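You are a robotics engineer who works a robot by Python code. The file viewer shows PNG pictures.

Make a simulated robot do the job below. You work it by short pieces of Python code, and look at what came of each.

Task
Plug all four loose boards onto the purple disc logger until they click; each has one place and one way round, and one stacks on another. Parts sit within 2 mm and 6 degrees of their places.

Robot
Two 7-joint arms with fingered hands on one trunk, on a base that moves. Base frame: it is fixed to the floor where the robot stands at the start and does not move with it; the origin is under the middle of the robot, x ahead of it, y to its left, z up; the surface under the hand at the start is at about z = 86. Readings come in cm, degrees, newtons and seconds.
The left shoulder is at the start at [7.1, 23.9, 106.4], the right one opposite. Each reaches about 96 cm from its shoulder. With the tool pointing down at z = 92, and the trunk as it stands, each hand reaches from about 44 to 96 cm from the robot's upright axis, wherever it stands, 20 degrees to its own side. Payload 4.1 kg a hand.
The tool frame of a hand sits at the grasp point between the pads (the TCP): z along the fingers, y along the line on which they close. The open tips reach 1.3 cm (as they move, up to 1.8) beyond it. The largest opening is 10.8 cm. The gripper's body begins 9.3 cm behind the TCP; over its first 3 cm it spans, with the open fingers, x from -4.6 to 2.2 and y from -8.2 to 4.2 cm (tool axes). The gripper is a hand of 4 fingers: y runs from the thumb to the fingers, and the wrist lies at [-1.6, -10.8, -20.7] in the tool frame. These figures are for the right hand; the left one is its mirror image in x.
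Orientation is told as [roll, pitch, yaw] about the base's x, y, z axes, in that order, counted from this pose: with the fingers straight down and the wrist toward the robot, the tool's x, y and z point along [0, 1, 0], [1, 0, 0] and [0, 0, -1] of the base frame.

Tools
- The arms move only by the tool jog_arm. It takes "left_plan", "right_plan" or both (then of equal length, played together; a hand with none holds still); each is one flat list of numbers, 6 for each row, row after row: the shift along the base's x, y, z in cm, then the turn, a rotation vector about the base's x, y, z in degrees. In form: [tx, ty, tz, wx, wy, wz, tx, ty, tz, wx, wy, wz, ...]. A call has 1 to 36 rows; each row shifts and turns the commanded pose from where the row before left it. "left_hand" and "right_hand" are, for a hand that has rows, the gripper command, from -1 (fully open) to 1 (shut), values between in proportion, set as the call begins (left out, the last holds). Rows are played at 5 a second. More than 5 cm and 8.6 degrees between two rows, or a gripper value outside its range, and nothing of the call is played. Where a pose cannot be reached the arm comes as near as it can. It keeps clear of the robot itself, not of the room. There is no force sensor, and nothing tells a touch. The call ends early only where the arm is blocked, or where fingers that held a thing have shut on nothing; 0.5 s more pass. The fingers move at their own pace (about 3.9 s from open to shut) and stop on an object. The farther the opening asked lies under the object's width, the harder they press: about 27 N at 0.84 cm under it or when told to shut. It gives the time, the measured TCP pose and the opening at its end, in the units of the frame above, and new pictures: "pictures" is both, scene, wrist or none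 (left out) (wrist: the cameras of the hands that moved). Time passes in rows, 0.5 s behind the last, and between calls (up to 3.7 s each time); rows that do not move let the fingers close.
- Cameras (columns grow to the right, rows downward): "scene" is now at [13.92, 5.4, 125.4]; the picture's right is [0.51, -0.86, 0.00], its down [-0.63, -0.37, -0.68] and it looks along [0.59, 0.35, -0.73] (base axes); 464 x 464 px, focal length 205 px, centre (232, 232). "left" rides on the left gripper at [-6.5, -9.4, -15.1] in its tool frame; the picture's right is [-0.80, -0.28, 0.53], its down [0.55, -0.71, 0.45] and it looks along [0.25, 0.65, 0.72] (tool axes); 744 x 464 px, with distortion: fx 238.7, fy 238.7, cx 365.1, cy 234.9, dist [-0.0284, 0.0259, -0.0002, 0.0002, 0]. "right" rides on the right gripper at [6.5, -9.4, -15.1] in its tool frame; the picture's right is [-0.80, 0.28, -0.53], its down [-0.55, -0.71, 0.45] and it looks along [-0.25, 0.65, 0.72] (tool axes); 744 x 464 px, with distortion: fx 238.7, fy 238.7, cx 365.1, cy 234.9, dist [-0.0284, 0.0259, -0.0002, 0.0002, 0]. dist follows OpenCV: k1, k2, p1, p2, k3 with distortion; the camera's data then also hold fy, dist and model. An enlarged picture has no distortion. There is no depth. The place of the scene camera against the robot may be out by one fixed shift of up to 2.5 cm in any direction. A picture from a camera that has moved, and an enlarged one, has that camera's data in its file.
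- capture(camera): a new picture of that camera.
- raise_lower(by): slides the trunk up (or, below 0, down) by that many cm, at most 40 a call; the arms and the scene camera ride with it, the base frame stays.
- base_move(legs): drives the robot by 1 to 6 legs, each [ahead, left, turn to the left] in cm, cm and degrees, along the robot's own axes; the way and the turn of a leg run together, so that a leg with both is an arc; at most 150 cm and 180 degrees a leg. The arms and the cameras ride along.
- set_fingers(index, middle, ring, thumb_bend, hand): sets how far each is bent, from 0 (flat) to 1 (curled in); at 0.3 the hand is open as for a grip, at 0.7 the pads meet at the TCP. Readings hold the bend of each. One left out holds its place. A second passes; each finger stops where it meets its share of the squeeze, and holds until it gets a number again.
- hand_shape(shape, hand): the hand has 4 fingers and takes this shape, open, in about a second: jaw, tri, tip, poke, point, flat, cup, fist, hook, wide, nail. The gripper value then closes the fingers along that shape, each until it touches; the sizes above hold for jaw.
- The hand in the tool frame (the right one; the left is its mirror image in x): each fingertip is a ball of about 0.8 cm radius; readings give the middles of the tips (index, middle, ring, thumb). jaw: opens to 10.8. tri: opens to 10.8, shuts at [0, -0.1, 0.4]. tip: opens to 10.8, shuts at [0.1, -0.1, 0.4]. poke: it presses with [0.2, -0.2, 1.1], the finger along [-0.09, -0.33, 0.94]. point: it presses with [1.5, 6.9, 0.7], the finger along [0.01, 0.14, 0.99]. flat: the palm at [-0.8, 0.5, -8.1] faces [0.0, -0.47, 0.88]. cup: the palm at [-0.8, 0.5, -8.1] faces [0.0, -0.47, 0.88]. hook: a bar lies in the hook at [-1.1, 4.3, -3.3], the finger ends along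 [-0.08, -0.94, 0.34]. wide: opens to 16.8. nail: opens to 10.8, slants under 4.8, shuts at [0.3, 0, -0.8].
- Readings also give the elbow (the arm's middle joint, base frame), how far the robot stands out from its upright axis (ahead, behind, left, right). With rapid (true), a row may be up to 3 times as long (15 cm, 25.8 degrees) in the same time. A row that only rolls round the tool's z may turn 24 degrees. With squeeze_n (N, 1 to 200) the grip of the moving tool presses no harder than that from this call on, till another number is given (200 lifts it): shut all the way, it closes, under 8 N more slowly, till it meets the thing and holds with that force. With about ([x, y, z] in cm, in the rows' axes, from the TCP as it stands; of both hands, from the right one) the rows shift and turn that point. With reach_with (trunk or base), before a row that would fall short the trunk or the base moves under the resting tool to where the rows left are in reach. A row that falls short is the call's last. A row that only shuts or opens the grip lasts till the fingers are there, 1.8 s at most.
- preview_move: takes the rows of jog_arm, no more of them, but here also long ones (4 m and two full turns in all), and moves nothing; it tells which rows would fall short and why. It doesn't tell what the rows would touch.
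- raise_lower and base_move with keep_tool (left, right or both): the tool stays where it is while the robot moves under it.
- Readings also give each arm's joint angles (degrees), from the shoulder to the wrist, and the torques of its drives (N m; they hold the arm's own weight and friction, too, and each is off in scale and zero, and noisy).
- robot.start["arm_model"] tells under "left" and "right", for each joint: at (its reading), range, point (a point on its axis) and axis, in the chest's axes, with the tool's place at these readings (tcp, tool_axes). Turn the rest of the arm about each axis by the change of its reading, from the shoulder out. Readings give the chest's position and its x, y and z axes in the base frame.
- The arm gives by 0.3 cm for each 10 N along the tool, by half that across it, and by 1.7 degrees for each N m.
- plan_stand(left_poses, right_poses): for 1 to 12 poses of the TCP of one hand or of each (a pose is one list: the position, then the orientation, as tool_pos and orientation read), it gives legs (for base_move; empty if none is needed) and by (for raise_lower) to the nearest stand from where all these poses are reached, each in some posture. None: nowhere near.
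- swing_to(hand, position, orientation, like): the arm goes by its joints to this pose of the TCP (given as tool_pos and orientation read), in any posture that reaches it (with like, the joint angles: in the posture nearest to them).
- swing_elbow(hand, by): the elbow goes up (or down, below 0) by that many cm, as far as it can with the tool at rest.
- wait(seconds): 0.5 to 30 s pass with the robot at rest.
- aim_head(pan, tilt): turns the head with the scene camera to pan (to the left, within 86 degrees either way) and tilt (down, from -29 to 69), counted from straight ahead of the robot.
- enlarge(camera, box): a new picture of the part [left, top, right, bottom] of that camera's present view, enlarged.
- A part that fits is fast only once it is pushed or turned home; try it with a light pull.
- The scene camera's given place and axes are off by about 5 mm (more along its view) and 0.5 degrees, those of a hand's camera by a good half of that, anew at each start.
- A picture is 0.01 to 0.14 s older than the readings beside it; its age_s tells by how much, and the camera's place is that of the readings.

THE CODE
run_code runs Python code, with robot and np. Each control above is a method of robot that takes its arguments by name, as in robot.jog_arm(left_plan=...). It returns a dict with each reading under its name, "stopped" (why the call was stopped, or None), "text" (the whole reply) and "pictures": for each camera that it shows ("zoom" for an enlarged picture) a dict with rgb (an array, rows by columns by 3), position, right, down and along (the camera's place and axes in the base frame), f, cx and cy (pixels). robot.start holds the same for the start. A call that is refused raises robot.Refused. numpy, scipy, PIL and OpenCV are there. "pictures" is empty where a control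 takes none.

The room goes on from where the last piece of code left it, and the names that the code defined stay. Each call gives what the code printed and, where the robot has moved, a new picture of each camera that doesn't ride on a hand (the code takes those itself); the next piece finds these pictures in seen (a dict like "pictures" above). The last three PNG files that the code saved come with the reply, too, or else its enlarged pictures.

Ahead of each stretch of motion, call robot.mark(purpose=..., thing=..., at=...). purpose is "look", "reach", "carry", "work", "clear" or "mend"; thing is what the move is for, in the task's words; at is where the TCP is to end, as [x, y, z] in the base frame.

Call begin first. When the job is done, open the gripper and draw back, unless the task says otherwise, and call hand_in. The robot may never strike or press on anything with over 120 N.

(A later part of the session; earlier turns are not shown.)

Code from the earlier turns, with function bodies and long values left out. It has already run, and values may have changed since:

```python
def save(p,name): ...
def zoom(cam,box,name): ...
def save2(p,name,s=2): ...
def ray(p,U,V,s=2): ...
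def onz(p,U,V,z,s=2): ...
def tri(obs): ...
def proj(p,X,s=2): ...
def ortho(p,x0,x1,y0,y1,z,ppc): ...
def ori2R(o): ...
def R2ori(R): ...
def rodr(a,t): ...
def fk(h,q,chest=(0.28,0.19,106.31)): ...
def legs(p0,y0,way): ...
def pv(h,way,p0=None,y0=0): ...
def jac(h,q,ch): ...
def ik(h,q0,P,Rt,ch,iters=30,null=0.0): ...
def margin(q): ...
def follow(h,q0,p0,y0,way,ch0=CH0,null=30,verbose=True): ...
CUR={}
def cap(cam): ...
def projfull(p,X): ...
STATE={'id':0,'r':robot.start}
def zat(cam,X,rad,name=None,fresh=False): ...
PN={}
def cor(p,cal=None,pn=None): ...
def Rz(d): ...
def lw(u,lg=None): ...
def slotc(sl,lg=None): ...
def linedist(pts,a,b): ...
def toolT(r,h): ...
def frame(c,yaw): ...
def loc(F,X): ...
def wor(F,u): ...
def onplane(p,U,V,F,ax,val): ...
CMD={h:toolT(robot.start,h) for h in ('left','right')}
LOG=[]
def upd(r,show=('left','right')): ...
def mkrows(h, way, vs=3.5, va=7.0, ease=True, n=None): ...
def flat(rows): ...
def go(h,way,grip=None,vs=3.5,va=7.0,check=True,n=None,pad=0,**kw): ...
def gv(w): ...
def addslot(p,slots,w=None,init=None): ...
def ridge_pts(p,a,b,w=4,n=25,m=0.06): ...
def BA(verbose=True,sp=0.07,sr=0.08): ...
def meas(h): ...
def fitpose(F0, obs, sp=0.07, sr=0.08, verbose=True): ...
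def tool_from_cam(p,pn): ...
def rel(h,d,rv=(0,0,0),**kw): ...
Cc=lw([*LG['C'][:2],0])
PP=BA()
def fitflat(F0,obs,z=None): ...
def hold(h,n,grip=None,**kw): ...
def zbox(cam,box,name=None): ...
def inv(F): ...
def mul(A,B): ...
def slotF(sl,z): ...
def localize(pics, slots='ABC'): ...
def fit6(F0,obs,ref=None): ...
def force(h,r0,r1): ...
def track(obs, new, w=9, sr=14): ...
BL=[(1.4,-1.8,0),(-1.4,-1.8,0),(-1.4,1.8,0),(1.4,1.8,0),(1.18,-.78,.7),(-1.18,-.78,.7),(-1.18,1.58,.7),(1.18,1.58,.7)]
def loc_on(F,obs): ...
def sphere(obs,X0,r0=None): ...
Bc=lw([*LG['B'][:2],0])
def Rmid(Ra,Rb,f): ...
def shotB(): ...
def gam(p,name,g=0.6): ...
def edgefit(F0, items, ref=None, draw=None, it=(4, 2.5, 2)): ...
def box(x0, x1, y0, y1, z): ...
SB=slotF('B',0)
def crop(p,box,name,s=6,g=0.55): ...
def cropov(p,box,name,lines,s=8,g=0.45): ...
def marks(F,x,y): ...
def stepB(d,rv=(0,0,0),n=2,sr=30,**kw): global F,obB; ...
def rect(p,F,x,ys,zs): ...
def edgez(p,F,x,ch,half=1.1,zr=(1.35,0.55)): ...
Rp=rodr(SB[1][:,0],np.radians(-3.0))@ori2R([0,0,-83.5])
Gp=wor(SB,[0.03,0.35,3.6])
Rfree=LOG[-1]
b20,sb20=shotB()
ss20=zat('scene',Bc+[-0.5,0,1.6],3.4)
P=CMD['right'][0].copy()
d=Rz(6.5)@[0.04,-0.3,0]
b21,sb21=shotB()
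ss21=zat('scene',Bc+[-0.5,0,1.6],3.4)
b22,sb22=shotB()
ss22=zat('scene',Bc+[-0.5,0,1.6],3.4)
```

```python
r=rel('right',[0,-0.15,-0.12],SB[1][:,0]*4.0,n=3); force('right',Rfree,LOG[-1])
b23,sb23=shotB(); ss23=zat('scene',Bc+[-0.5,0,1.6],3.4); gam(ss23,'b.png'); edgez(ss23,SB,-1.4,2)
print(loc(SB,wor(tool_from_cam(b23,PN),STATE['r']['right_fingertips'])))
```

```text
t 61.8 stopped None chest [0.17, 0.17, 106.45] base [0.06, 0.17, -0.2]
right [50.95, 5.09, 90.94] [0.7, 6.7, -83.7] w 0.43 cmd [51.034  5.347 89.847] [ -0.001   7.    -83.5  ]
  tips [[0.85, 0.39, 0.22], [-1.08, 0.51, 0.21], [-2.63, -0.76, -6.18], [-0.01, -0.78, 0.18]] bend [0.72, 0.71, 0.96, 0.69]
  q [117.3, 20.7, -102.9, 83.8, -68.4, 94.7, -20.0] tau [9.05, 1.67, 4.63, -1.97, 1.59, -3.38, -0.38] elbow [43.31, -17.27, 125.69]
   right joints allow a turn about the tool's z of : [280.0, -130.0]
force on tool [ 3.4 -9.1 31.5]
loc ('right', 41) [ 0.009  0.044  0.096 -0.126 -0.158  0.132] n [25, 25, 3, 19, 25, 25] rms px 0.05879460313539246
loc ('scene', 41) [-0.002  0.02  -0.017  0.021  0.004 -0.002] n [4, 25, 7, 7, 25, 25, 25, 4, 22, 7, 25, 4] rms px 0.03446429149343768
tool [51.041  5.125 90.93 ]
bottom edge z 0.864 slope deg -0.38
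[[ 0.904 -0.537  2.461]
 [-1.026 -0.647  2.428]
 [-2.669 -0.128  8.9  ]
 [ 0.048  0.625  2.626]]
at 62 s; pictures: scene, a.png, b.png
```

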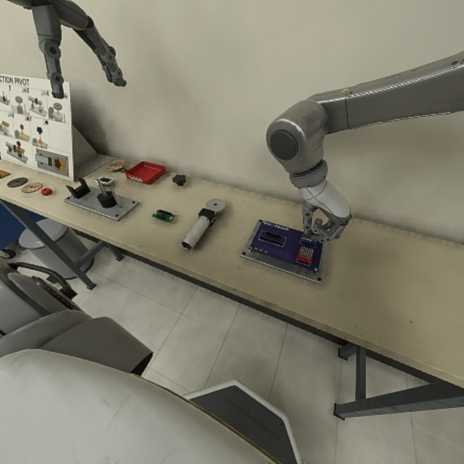

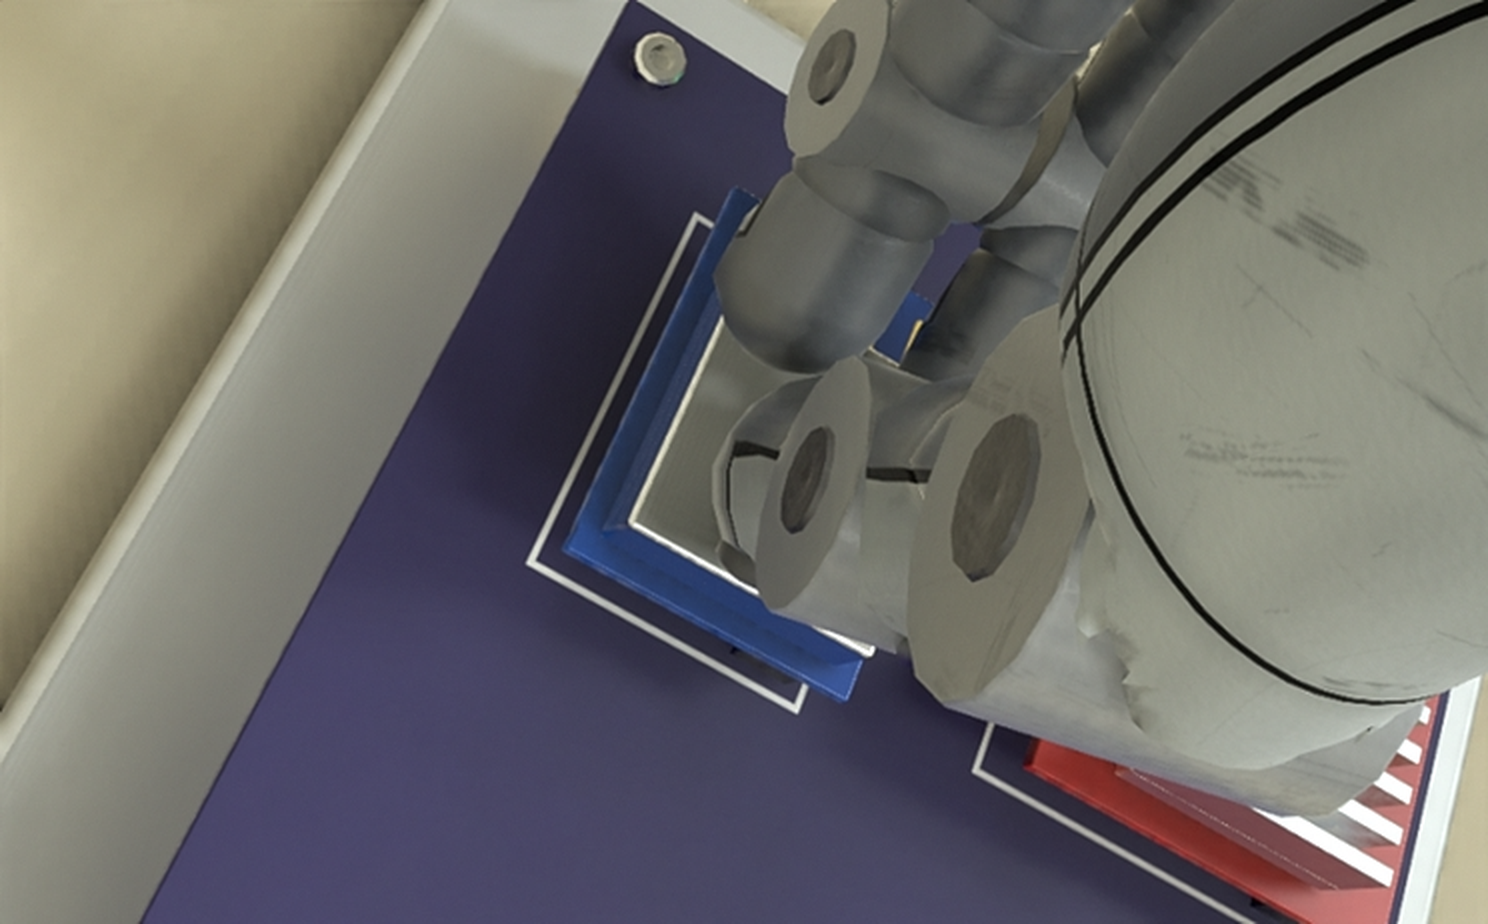

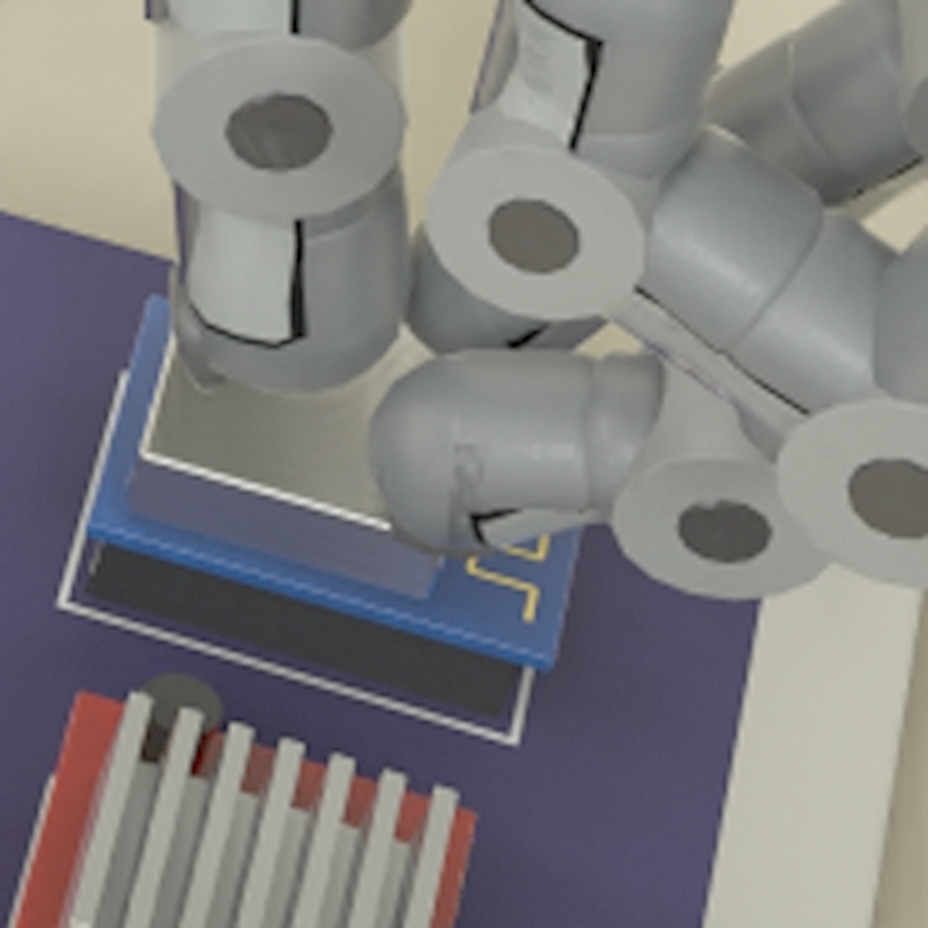

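```python
robot.mark(purpose='clear',thing='blue board',at=[51.0,5.2,92.5])
P=CMD['right'][0].copy()
r=go('right',[(P+[0.03,-0.2,0.5],None),(P+[0.03,-0.22,1.3],None),(P+[0.03,-0.22,2.6],None)],n=6); force('right',Rfree,LOG[-1])
b24,sb24=shotB(); ss24=zat('scene',Bc+[-0.5,0,1.2],3.0); gam(ss24,'b.png'); edgez(ss24,SB,-1.4,2)
sC=zat('scene',Cc+[-1,0,0.8],2.7); edgez(sC,slotF('C',0),-2,0)
```

```text
t 63.4 stopped None chest [0.32, 0.27, 106.39] base [0.06, 0.17, -0.2]
right [51.33, 5.16, 92.46] [0.2, 6.8, -83.6] w 0.05 cmd [51.064  5.127 92.447] [ -0.001   7.    -83.5  ]
  tips [[0.89, 0.89, 0.48], [-0.92, 0.9, 0.53], [-2.7, -0.62, -6.02], [-0.01, -1.01, 0.35]] bend [0.68, 0.69, 0.95, 0.7]
  q [118.3, 21.6, -102.0, 83.5, -67.5, 95.9, -21.1] tau [20.74, 10.71, 8.22, -7.01, 0.71, 0.61, 0.15] elbow [42.97, -17.63, 126.15]
   right joints allow a turn about the tool's z of : [280.0, -140.0]
force on tool [ 0.1 -0.9 -1. ]
loc ('right', 42) [ 0.017 -0.045 -0.066 -0.091 -0.204  0.126] n [20, 25, 7, 20, 25, 25, 13] rms px 0.05737524994957086
loc ('scene', 42) [-0.001  0.024 -0.003  0.02  -0.007 -0.012] n [4, 25, 7, 7, 25, 25, 25, 4, 23, 7, 25, 4] rms px 0.04639649190717443
tool [51.151  5.255 92.35 ]
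bottom edge z 0.876 slope deg 0.16
bottom edge z 0.915 slope deg 0.14
at 63 s; pictures: scene, a.png, b.png
```

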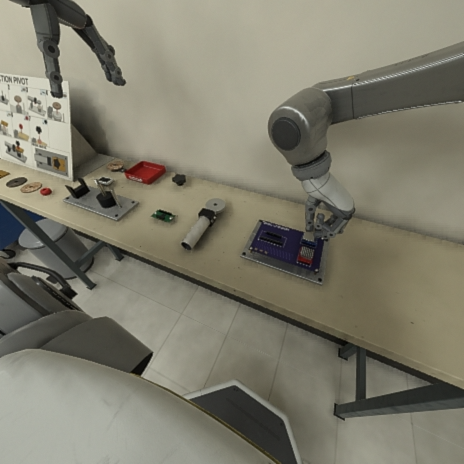

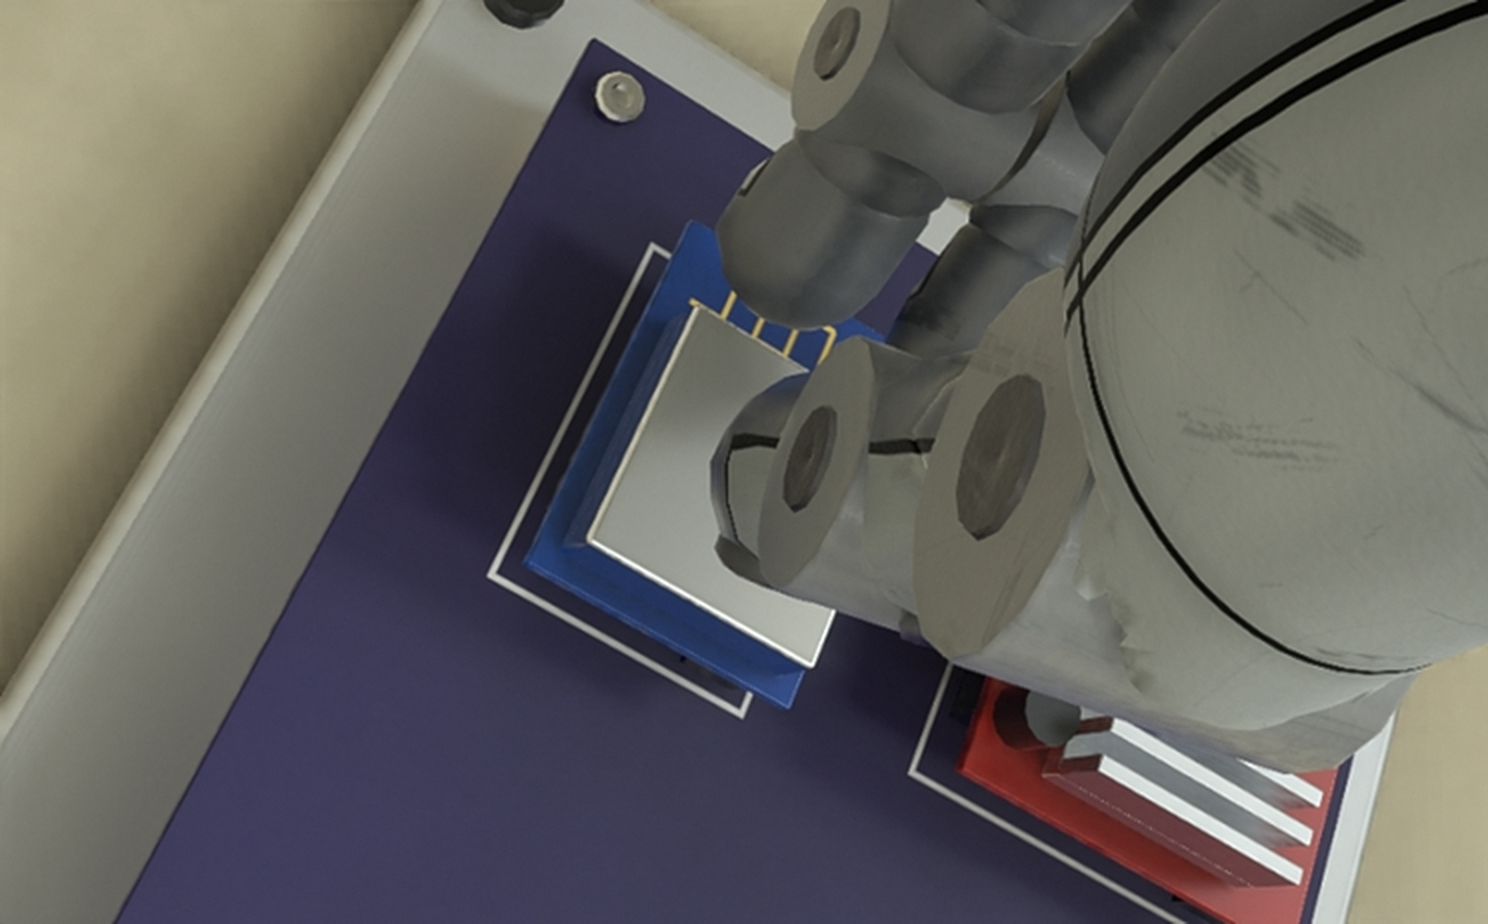

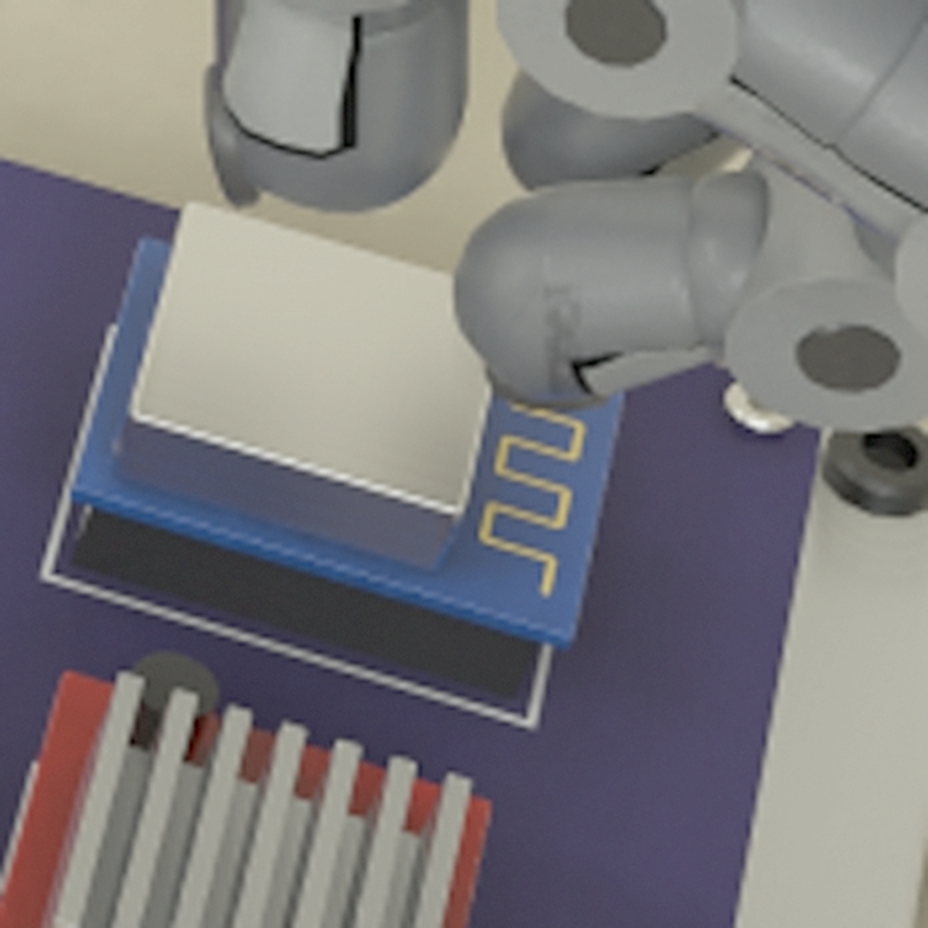

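```python
kq=zat('right',Cc+[0,0.5,1.2],2.8,'a.png'); sq=zat('scene',Cc+[0,0,1.2],3.2,'b.png')
ua={0:(691,220),3:(525,560),4:(696,305),7:(588,539),6:(813,667),2:(791,707)}
ub={1:(572,634),2:(71,487),3:(143,238),5:(460,514),6:(132,414),7:(187,200)}
obB=[(b24,BL[i],*u) for i,u in ua.items()]+[(ss24,BL[i],*u) for i,u in ub.items()]
F=fit6(slotF('B',1.1),obB,SB)
```

```text
px [ 0.1 -1.   0.8  3.   1.2 -0.  -0.9  1.5 -0.9  0.4 -2.5  2.2  0.8  3.6
  2.   0.6 -0.8 -1.1  1.  -3.3 -0.  -0.8  2.4  1.2]
in ref [0.008 0.014 1.005] [0.087 0.175 0.137]
at 63 s; pictures: a.png, b.png
```

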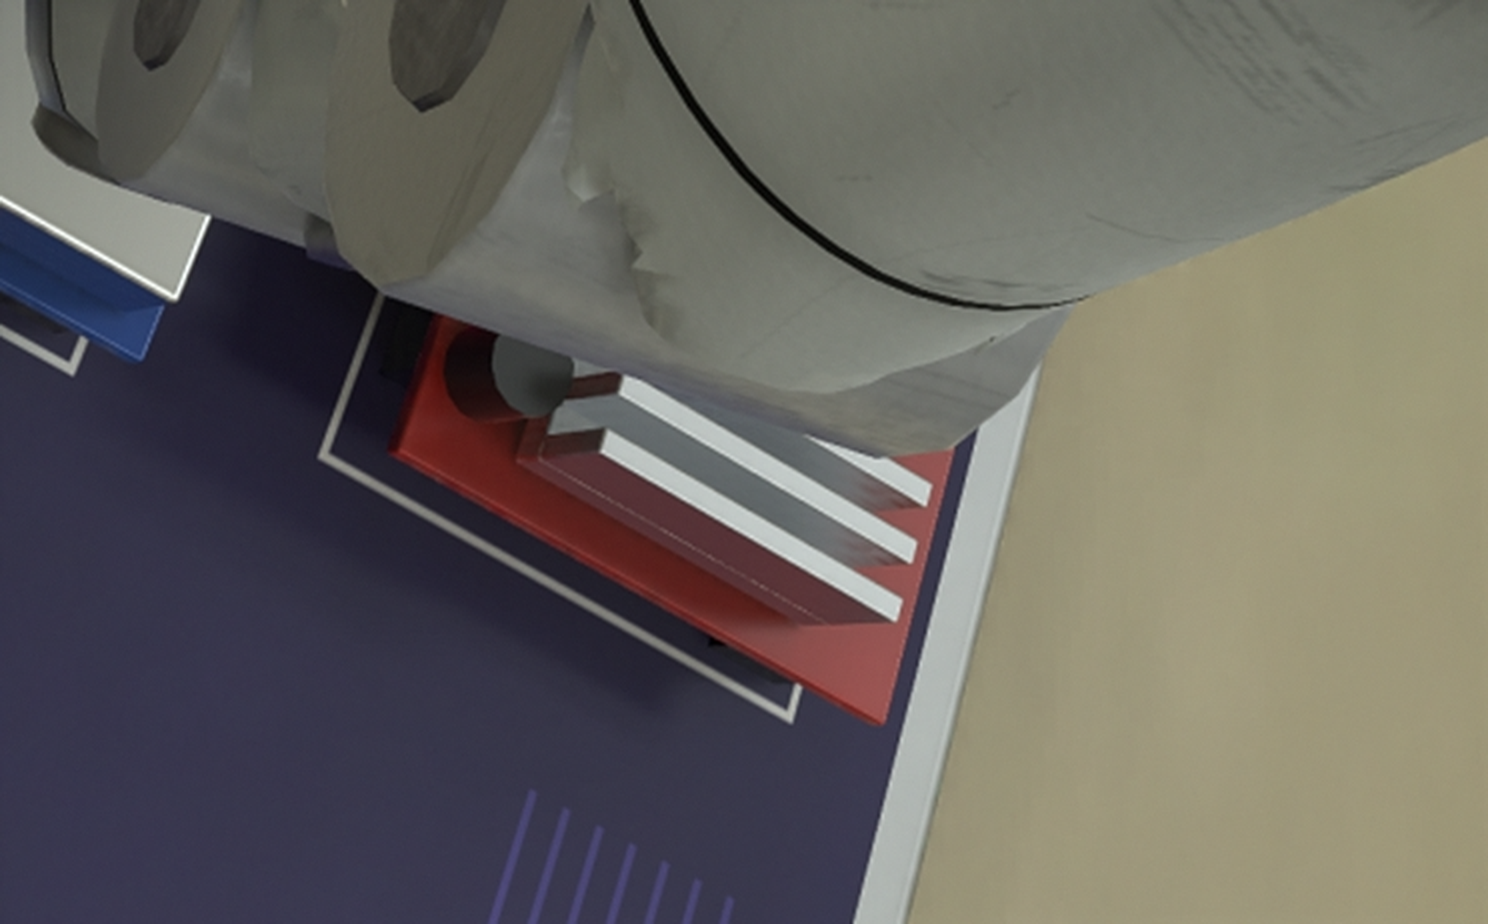

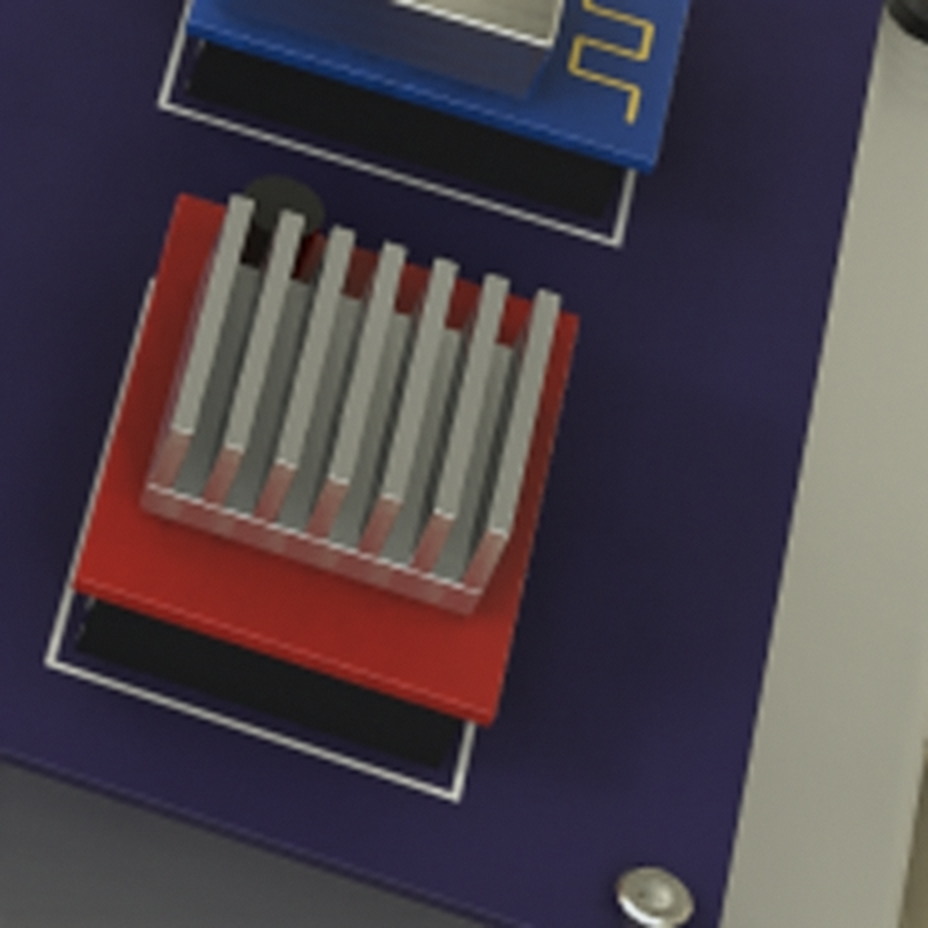

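```python
ob=[(kq,(2,1.5,0),397,448),(kq,(-2,1.5,0),885,723),(kq,(1.2,1.2,1),599,451),(kq,(-1.2,1.2,1),897,622),
(sq,(2,1.5,0),179,194),(sq,(2,-1.5,0),580,316),(sq,(-2,1.5,0),75,578),(sq,(-2,-1.5,0),494,717),(sq,(1.2,1.2,1),231,194),(sq,(1.2,-1.2,1),562,295),(sq,(-1.2,1.2,1),171,428),(sq,(-1.2,-1.2,1),510,535)]
F=fit6(slotF('C',1.1),ob,slotF('C',0))
```

```text
px [ 0.1  1.9 -0.2  1.9 -0.8  0.3 -0.5  0.5  2.4 -1.  -0.1 -0.3  1.2  0.3
  1.6 -1.5  2.1  1.1 -1.2  0.9  0.4 -0.  -0.7  0.7]
in ref [0.009 0.018 1.046] [-0.014  0.205  0.035]
at 63 s; pictures: none, as the robot has not moved
```

```python
CMD['left']=toolT(robot.start,'left'); print(meas('left')[0])
g=np.array([PP['g%d'%i] for i in range(4)]); Gc=g.mean(0); Ac=lw([0,0,0]); Dc=np.array([43.95,73.3,86.97]); print(Gc,Ac)
def pvs(way,sh):
    w=[(np.array(p)-sh,y) for p,y in way]; t=robot.preview_move(left_plan=legs(CMD['left'][0],0,w))['text'].split('\n')[0]; return t
for dx,dy,dz in [(0,0,10),(0,0,20),(0,0,30),(0,0,36),(-10,0,0),(-10,0,10),(-10,0,20),(-10,0,30),(-20,0,0),(-20,0,10),(-20,0,20)]:
    sh=np.array([dx,dy,dz])
    way=[(Gc+[0,0,8],-173),(Gc+[0,0,1],-173),(Gc+[0,0,9],-165),(Ac+[0,0,7],6.5),(Ac+[0,0,1],6.5),(Ac+[0,0,12],6.5),(Dc+[0,0,14],11),(Dc+[0,0,1],11),(Dc+[0,0,14],11),(Ac+[0,0,12],6.5),(Ac+[0,0,2],6.5)]
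    print((dx,dy,dz),pvs(way,sh))
```

```text
[ 40.62  51.93 116.93]
[41.04  43.781 86.977] [47.417 13.367 88.217]
(0, 0, 10) left hand would fall short: row 6, 7, 8, 9, 12, 13 (row 6: joint 4 at its end (1 is at the shoulder); short by 12.1 cm and 67.0 degrees; another posture of the arm reaches the last pose; with reach_with the robot looks for a place from which the rows are in reach)
(0, 0, 20) left hand would fall short: row 8, 9, 12, 13 (row 8: the arm would meet the robot's body; short by 3.7 cm and 0.0 degrees; another posture of the arm reaches the last pose; with reach_with the robot looks for a place from which the rows are in reach)
(0, 0, 30) every row is in reach
(0, 0, 36) every row is in reach
(-10, 0, 0) left hand would fall short: row 6, 7, 8, 9, 12, 13 (row 6: the arm would meet the other arm; short by 5.1 cm and 28.0 degrees; the last pose is in reach with the trunk moved by 10.0 cm; with reach_with the robot looks for a place from which the rows are in reach)
(-10, 0, 10) left hand would fall short: row 6, 7, 8, 9, 12, 13 (row 6: the arm would meet the other arm; short by 2.4 cm and 13.0 degrees; another posture of the arm reaches the last pose; with reach_with the robot looks for a place from which the rows are in reach)
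(-10, 0, 20) left hand would fall short: row 12 (row 12: the arm would meet the other arm; short by 0.5 cm and 0.0 degrees; another posture of the arm reaches the last pose; with reach_with the robot looks for a place from which the rows are in reach)
(-10, 0, 30) every row is in reach
(-20, 0, 0) left hand would fall short: row 6, 7, 8, 9, 12, 13 (row 6: the arm would meet the other arm; short by 5.5 cm and 31.0 degrees; the last pose is in reach with the trunk moved by 10.0 cm; with reach_with the robot looks for a place from which the rows are in reach)
(-20, 0, 10) left hand would fall short: row 6, 7, 8, 9, 12, 13 (row 6: the arm would meet the other arm; short by 2.7 cm and 15.0 degrees; another posture of the arm reaches the last pose; with reach_with the robot looks for a place from which the rows are in reach)
(-20, 0, 20) every row is in reach
at 63 s; pictures: scene
```

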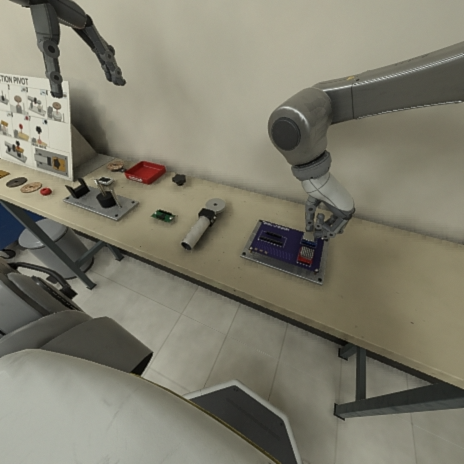

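```python
PK=np.array([53,-14,96.0]); P=CMD['right'][0].copy()
print(robot.preview_move(right_plan=flat(mkrows('right',[(P+[0,-3,4],-70),(PK,35)],vs=2.5)[0])+[0,0,-30,0,0,0])['text'])
way=[(CMD['left'][0],0),(Gc+[0,0,8],-173),(Gc+[0,0,1],-173),(Gc+[0,0,9],-165),(Ac+[0,0,7],6.5),(Ac+[0,0,1],6.5),(Ac+[0,0,12],6.5),(Dc+[0,0,14],11),(Dc+[0,0,1],11),(Dc+[0,0,14],11),(Ac+[0,0,12],6.5),(Ac+[0,0,2],6.5)]
for dz in (24,27,30,33): print(dz,pvs(way,np.array([0,0,dz])))
```

```text
every row is in reach
right fingertips at the last pose, as now bent (base frame): [[53.2, -12.7, 65.5], [54.2, -14.2, 65.5], [53.9, -16.6, 72.0], [52.1, -14.4, 65.6]]
24 every row is in reach
27 every row is in reach
30 every row is in reach
33 every row is in reach
at 63 s; pictures: scene
```

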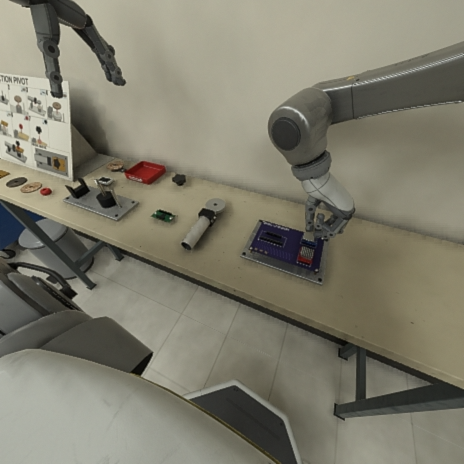

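```python
robot.mark(purpose='clear',thing='blue board',at=[53.0,-14.0,96.0])
r=go('right',[(P+[0,-3,4],-70),(PK,35)],vs=2.5,grip=-1)
sA0=zat('scene',lw([0,-4,0]),8.5); rA0=zat('right',lw([0,-8.4,0.5]),5.5,'a.png'); rA1=zat('right',lw([0,0,0.5]),4.5,'b.png'); localize([sA0]); localize([rA0,rA1])
robot.mark(purpose='reach',thing='green board',at=[41.0,43.8,87.9])
r=upd(robot.raise_lower(by=28,keep_tool='both'))
```

```text
t 67.7 stopped None chest [0.34, 0.06, 106.5] base [0.06, 0.17, -0.2]
right [52.83, -13.89, 96.16] [0.1, 0.0, 35.0] w 10.45 cmd [ 53. -14.  96.] [ 0.  0. 35.]
  tips [[0.92, 6.17, 0.42], [-1.01, 6.26, 0.38], [-2.7, -0.62, -6.02], [-0.7, -6.19, 0.24]] bend [0.3, 0.3, 0.95, 0.31]
  q [109.1, 75.5, -98.2, 118.2, -88.8, 44.7, -146.1] tau [15.59, 3.14, 10.25, -6.09, 0.86, -0.83, 0.19] elbow [30.66, -50.1, 125.2]
   right joints allow a turn about the tool's z of : [340.0, -10.0]
loc ('scene', 43) [-0.006  0.004  0.004  0.012 -0.011 -0.006] n [7, 25, 25, 25, 3, 22, 6, 25, 4] rms px 0.031345486564989616
loc ('right', 43) [ 0.081  0.001 -0.046 -0.094 -0.071  0.029] n [5, 25, 15, 3, 25, 25, 4, 25, 25, 5, 25, 25, 18] rms px 0.11809150058860866
t 72.2 stopped None chest [0.3, 0.09, 134.22] base [0.06, 0.17, -0.2]
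left [40.6, 51.92, 116.91] [-0.1, 0.0, 0.0] w 10.73 cmd [ 40.65  51.95 116.94] [0. 0. 0.]
  tips [[-0.96, 6.09, 0.38], [1.0, 6.18, 0.4], [2.76, 6.14, 0.05], [0.71, -6.09, 0.14]] bend [0.3, 0.3, 0.3, 0.3]
  q [-15.0, 60.7, 38.3, 138.6, 68.6, -91.4, 24.0] tau [4.73, 17.48, 7.74, 1.4, -0.88, 0.62, 0.05] elbow [1.98, 58.06, 117.82]
right [52.77, -13.92, 96.06] [0.3, -0.1, 34.9] w 10.45 cmd [ 53. -14.  96.] [ 0.  0. 35.]
  tips [[0.92, 6.17, 0.42], [-1.01, 6.26, 0.38], [-2.7, -0.62, -6.02], [-0.7, -6.19, 0.24]] bend [0.3, 0.3, 0.95, 0.31]
  q [79.2, 59.4, -100.4, 115.1, -138.7, 36.9, -114.9] tau [19.27, 7.76, 9.59, -0.69, 0.52, -0.34, 0.13] elbow [38.89, -47.93, 136.99]
at 72 s; pictures: scene, a.png, b.png
```

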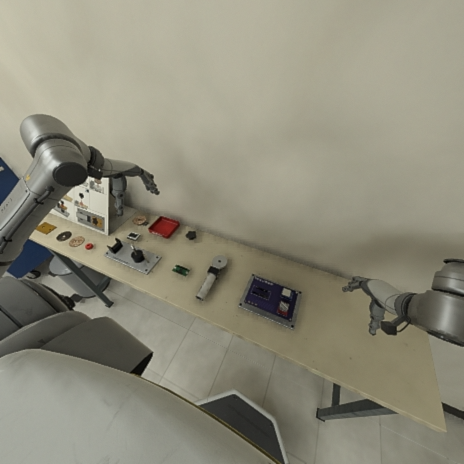

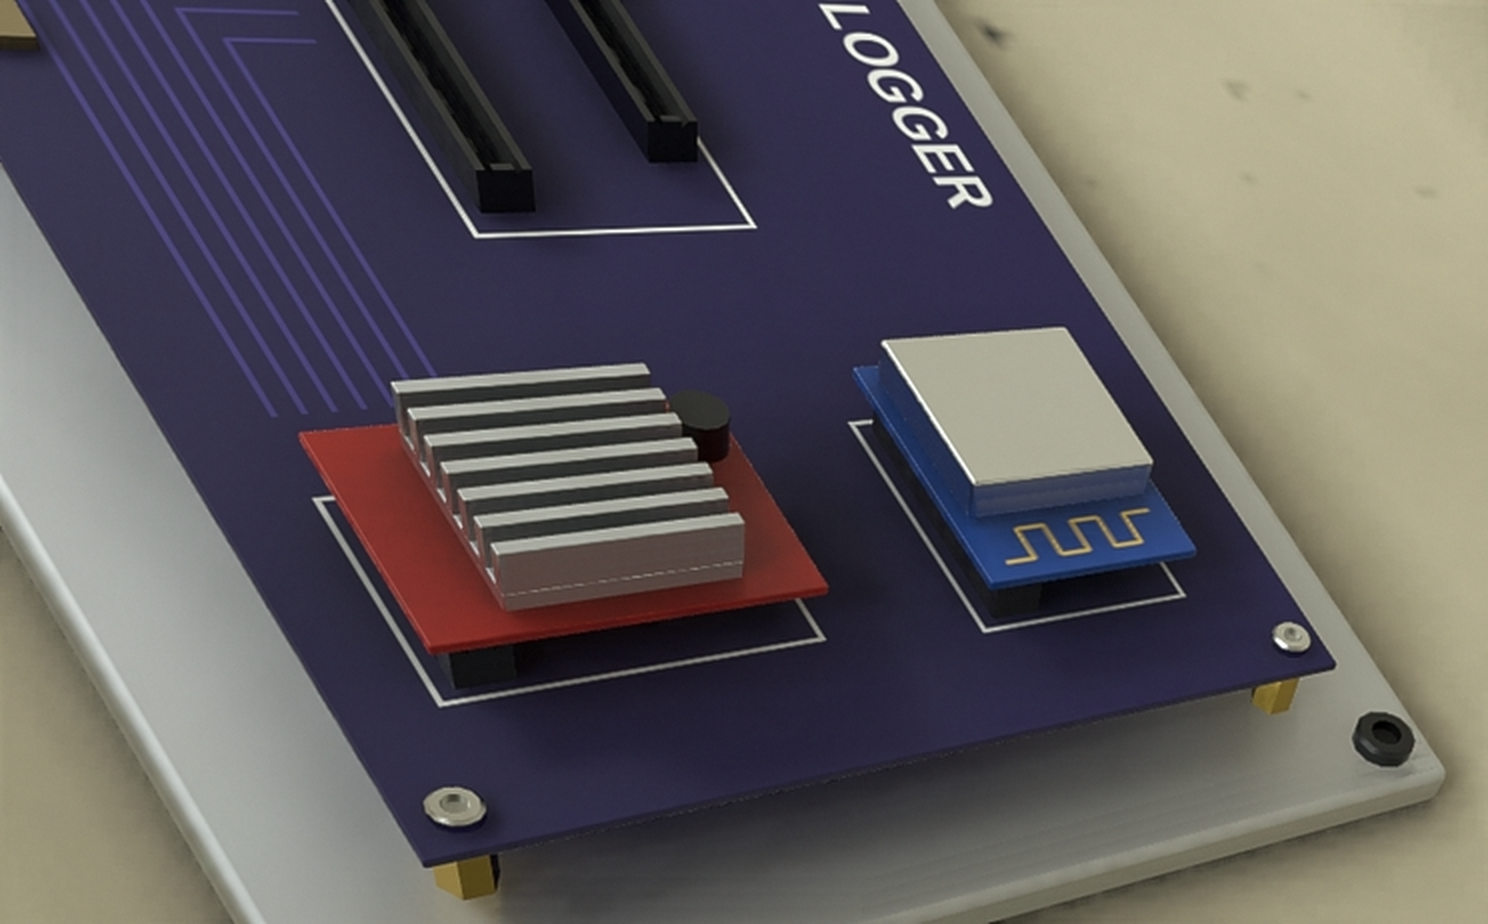

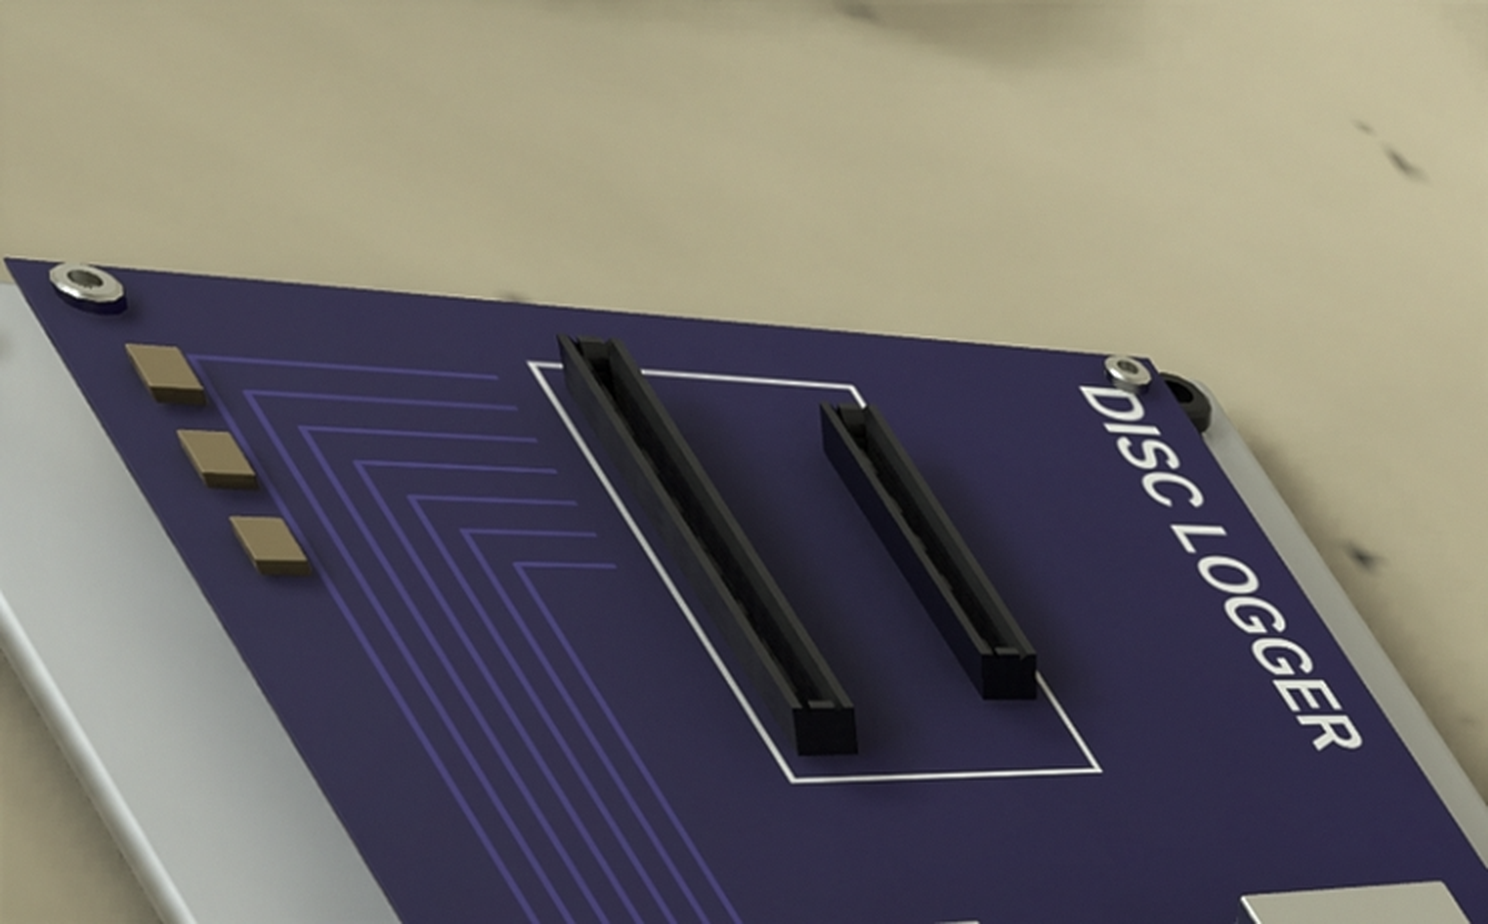

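```python
p=cap('scene'); save2(CUR['scene'],'a.png')
z=zat('scene',Gc,9,'b.png')
cap('left'); save2(CUR['left'],'c.png')
way=[(Gc+[0,0,8],-173),(Gc+[0,0,1],-173),(Gc+[0,0,9],-173),(Ac+[0,0,7],6.5),(Ac+[0,0,1.5],6.5),(Ac+[0,0,14],6.5),(Dc+[0,0,14],11),(Dc+[0,0,1],11)]
print(pvs(way,np.zeros(3)))
print(robot.start['arm_model']['left'])
print(STATE['r']['text'])
```

```text
every row is in reach
{'at': [1.42, 93.73, 53.61, 117.76, 100.96, -104.38, 32.05], 'range': [[-66.0, 170.0], [-23.0, 147.0], [-147.0, 147.0], [2.0, 144.0], [-164.0, 164.0], [-115.0, 115.0], [-172.0, 172.0]], 'point': [[6.69, 16.32, 0.09], [6.74, 23.68, 0.1], [6.81, 35.14, 0.88], [8.76, 61.7, 5.27], [14.92, 58.94, 13.98], [28.96, 52.86, 31.66], [32.3, 52.88, 27.28]], 'axis': [[0.0009, -0.9547, -0.2977], [0.9996, -0.0074, 0.0267], [-0.0056, -0.9977, -0.0675], [0.8208, 0.034, -0.5702], [-0.5029, 0.5165, -0.6931], [-0.4221, -0.8465, -0.3245], [-0.6057, -0.003, 0.7957]], 'slides': [False, False, False, False, False, False, False], 'tcp': [39.89, 51.32, 11.01], 'tool_axes': [[-0.0001, 1.0, 0.0037], [1.0, 0.0, 0.0049], [0.0049, 0.0037, -1.0]]}
t: 72.2
left_tool_pos: [40.6, 51.92, 116.91]
left_orientation: [-0.1, 0.0, 0.0]
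left_width: 10.73
left_shape: jaw
left_bend: [0.3, 0.3, 0.3, 0.3]
left_fingertips: [[-0.96, 6.09, 0.38], [1.0, 6.18, 0.4], [2.76, 6.14, 0.05], [0.71, -6.09, 0.14]]
left_joint angles: [-15.0, 60.7, 38.3, 138.6, 68.6, -91.4, 24.0]
left_joint torques: [4.73, 17.48, 7.74, 1.4, -0.88, 0.62, 0.05]
left_elbow: [1.98, 58.06, 117.82]
right_tool_pos: [52.77, -13.92, 96.06]
right_orientation: [0.3, -0.1, 34.9]
right_width: 10.45
right_shape: tri
right_bend: [0.3, 0.3, 0.95, 0.31]
right_fingertips: [[0.92, 6.17, 0.42], [-1.01, 6.26, 0.38], [-2.7, -0.62, -6.02], [-0.7, -6.19, 0.24]]
right_joint angles: [79.2, 59.4, -100.4, 115.1, -138.7, 36.9, -114.9]
right_joint torques: [19.27, 7.76, 9.59, -0.69, 0.52, -0.34, 0.13]
right_elbow: [38.89, -47.93, 136.99]
trunk travel left (down, up): [-85.1, 8.9]
robot x, y, heading: [0.06, 0.17, -0.2]
stands out: [60.7, 28.9, 66.2, 55.5]
chest position: [0.3, 0.09, 134.22]
chest axes: [[1.0, 0.0, -0.0027], [0.0, 1.0, -0.001], [0.0027, 0.001, 1.0]]
head pan, tilt: [30.9, 46.6]
at 72 s; pictures: scene, a.png, b.png, c.png
```

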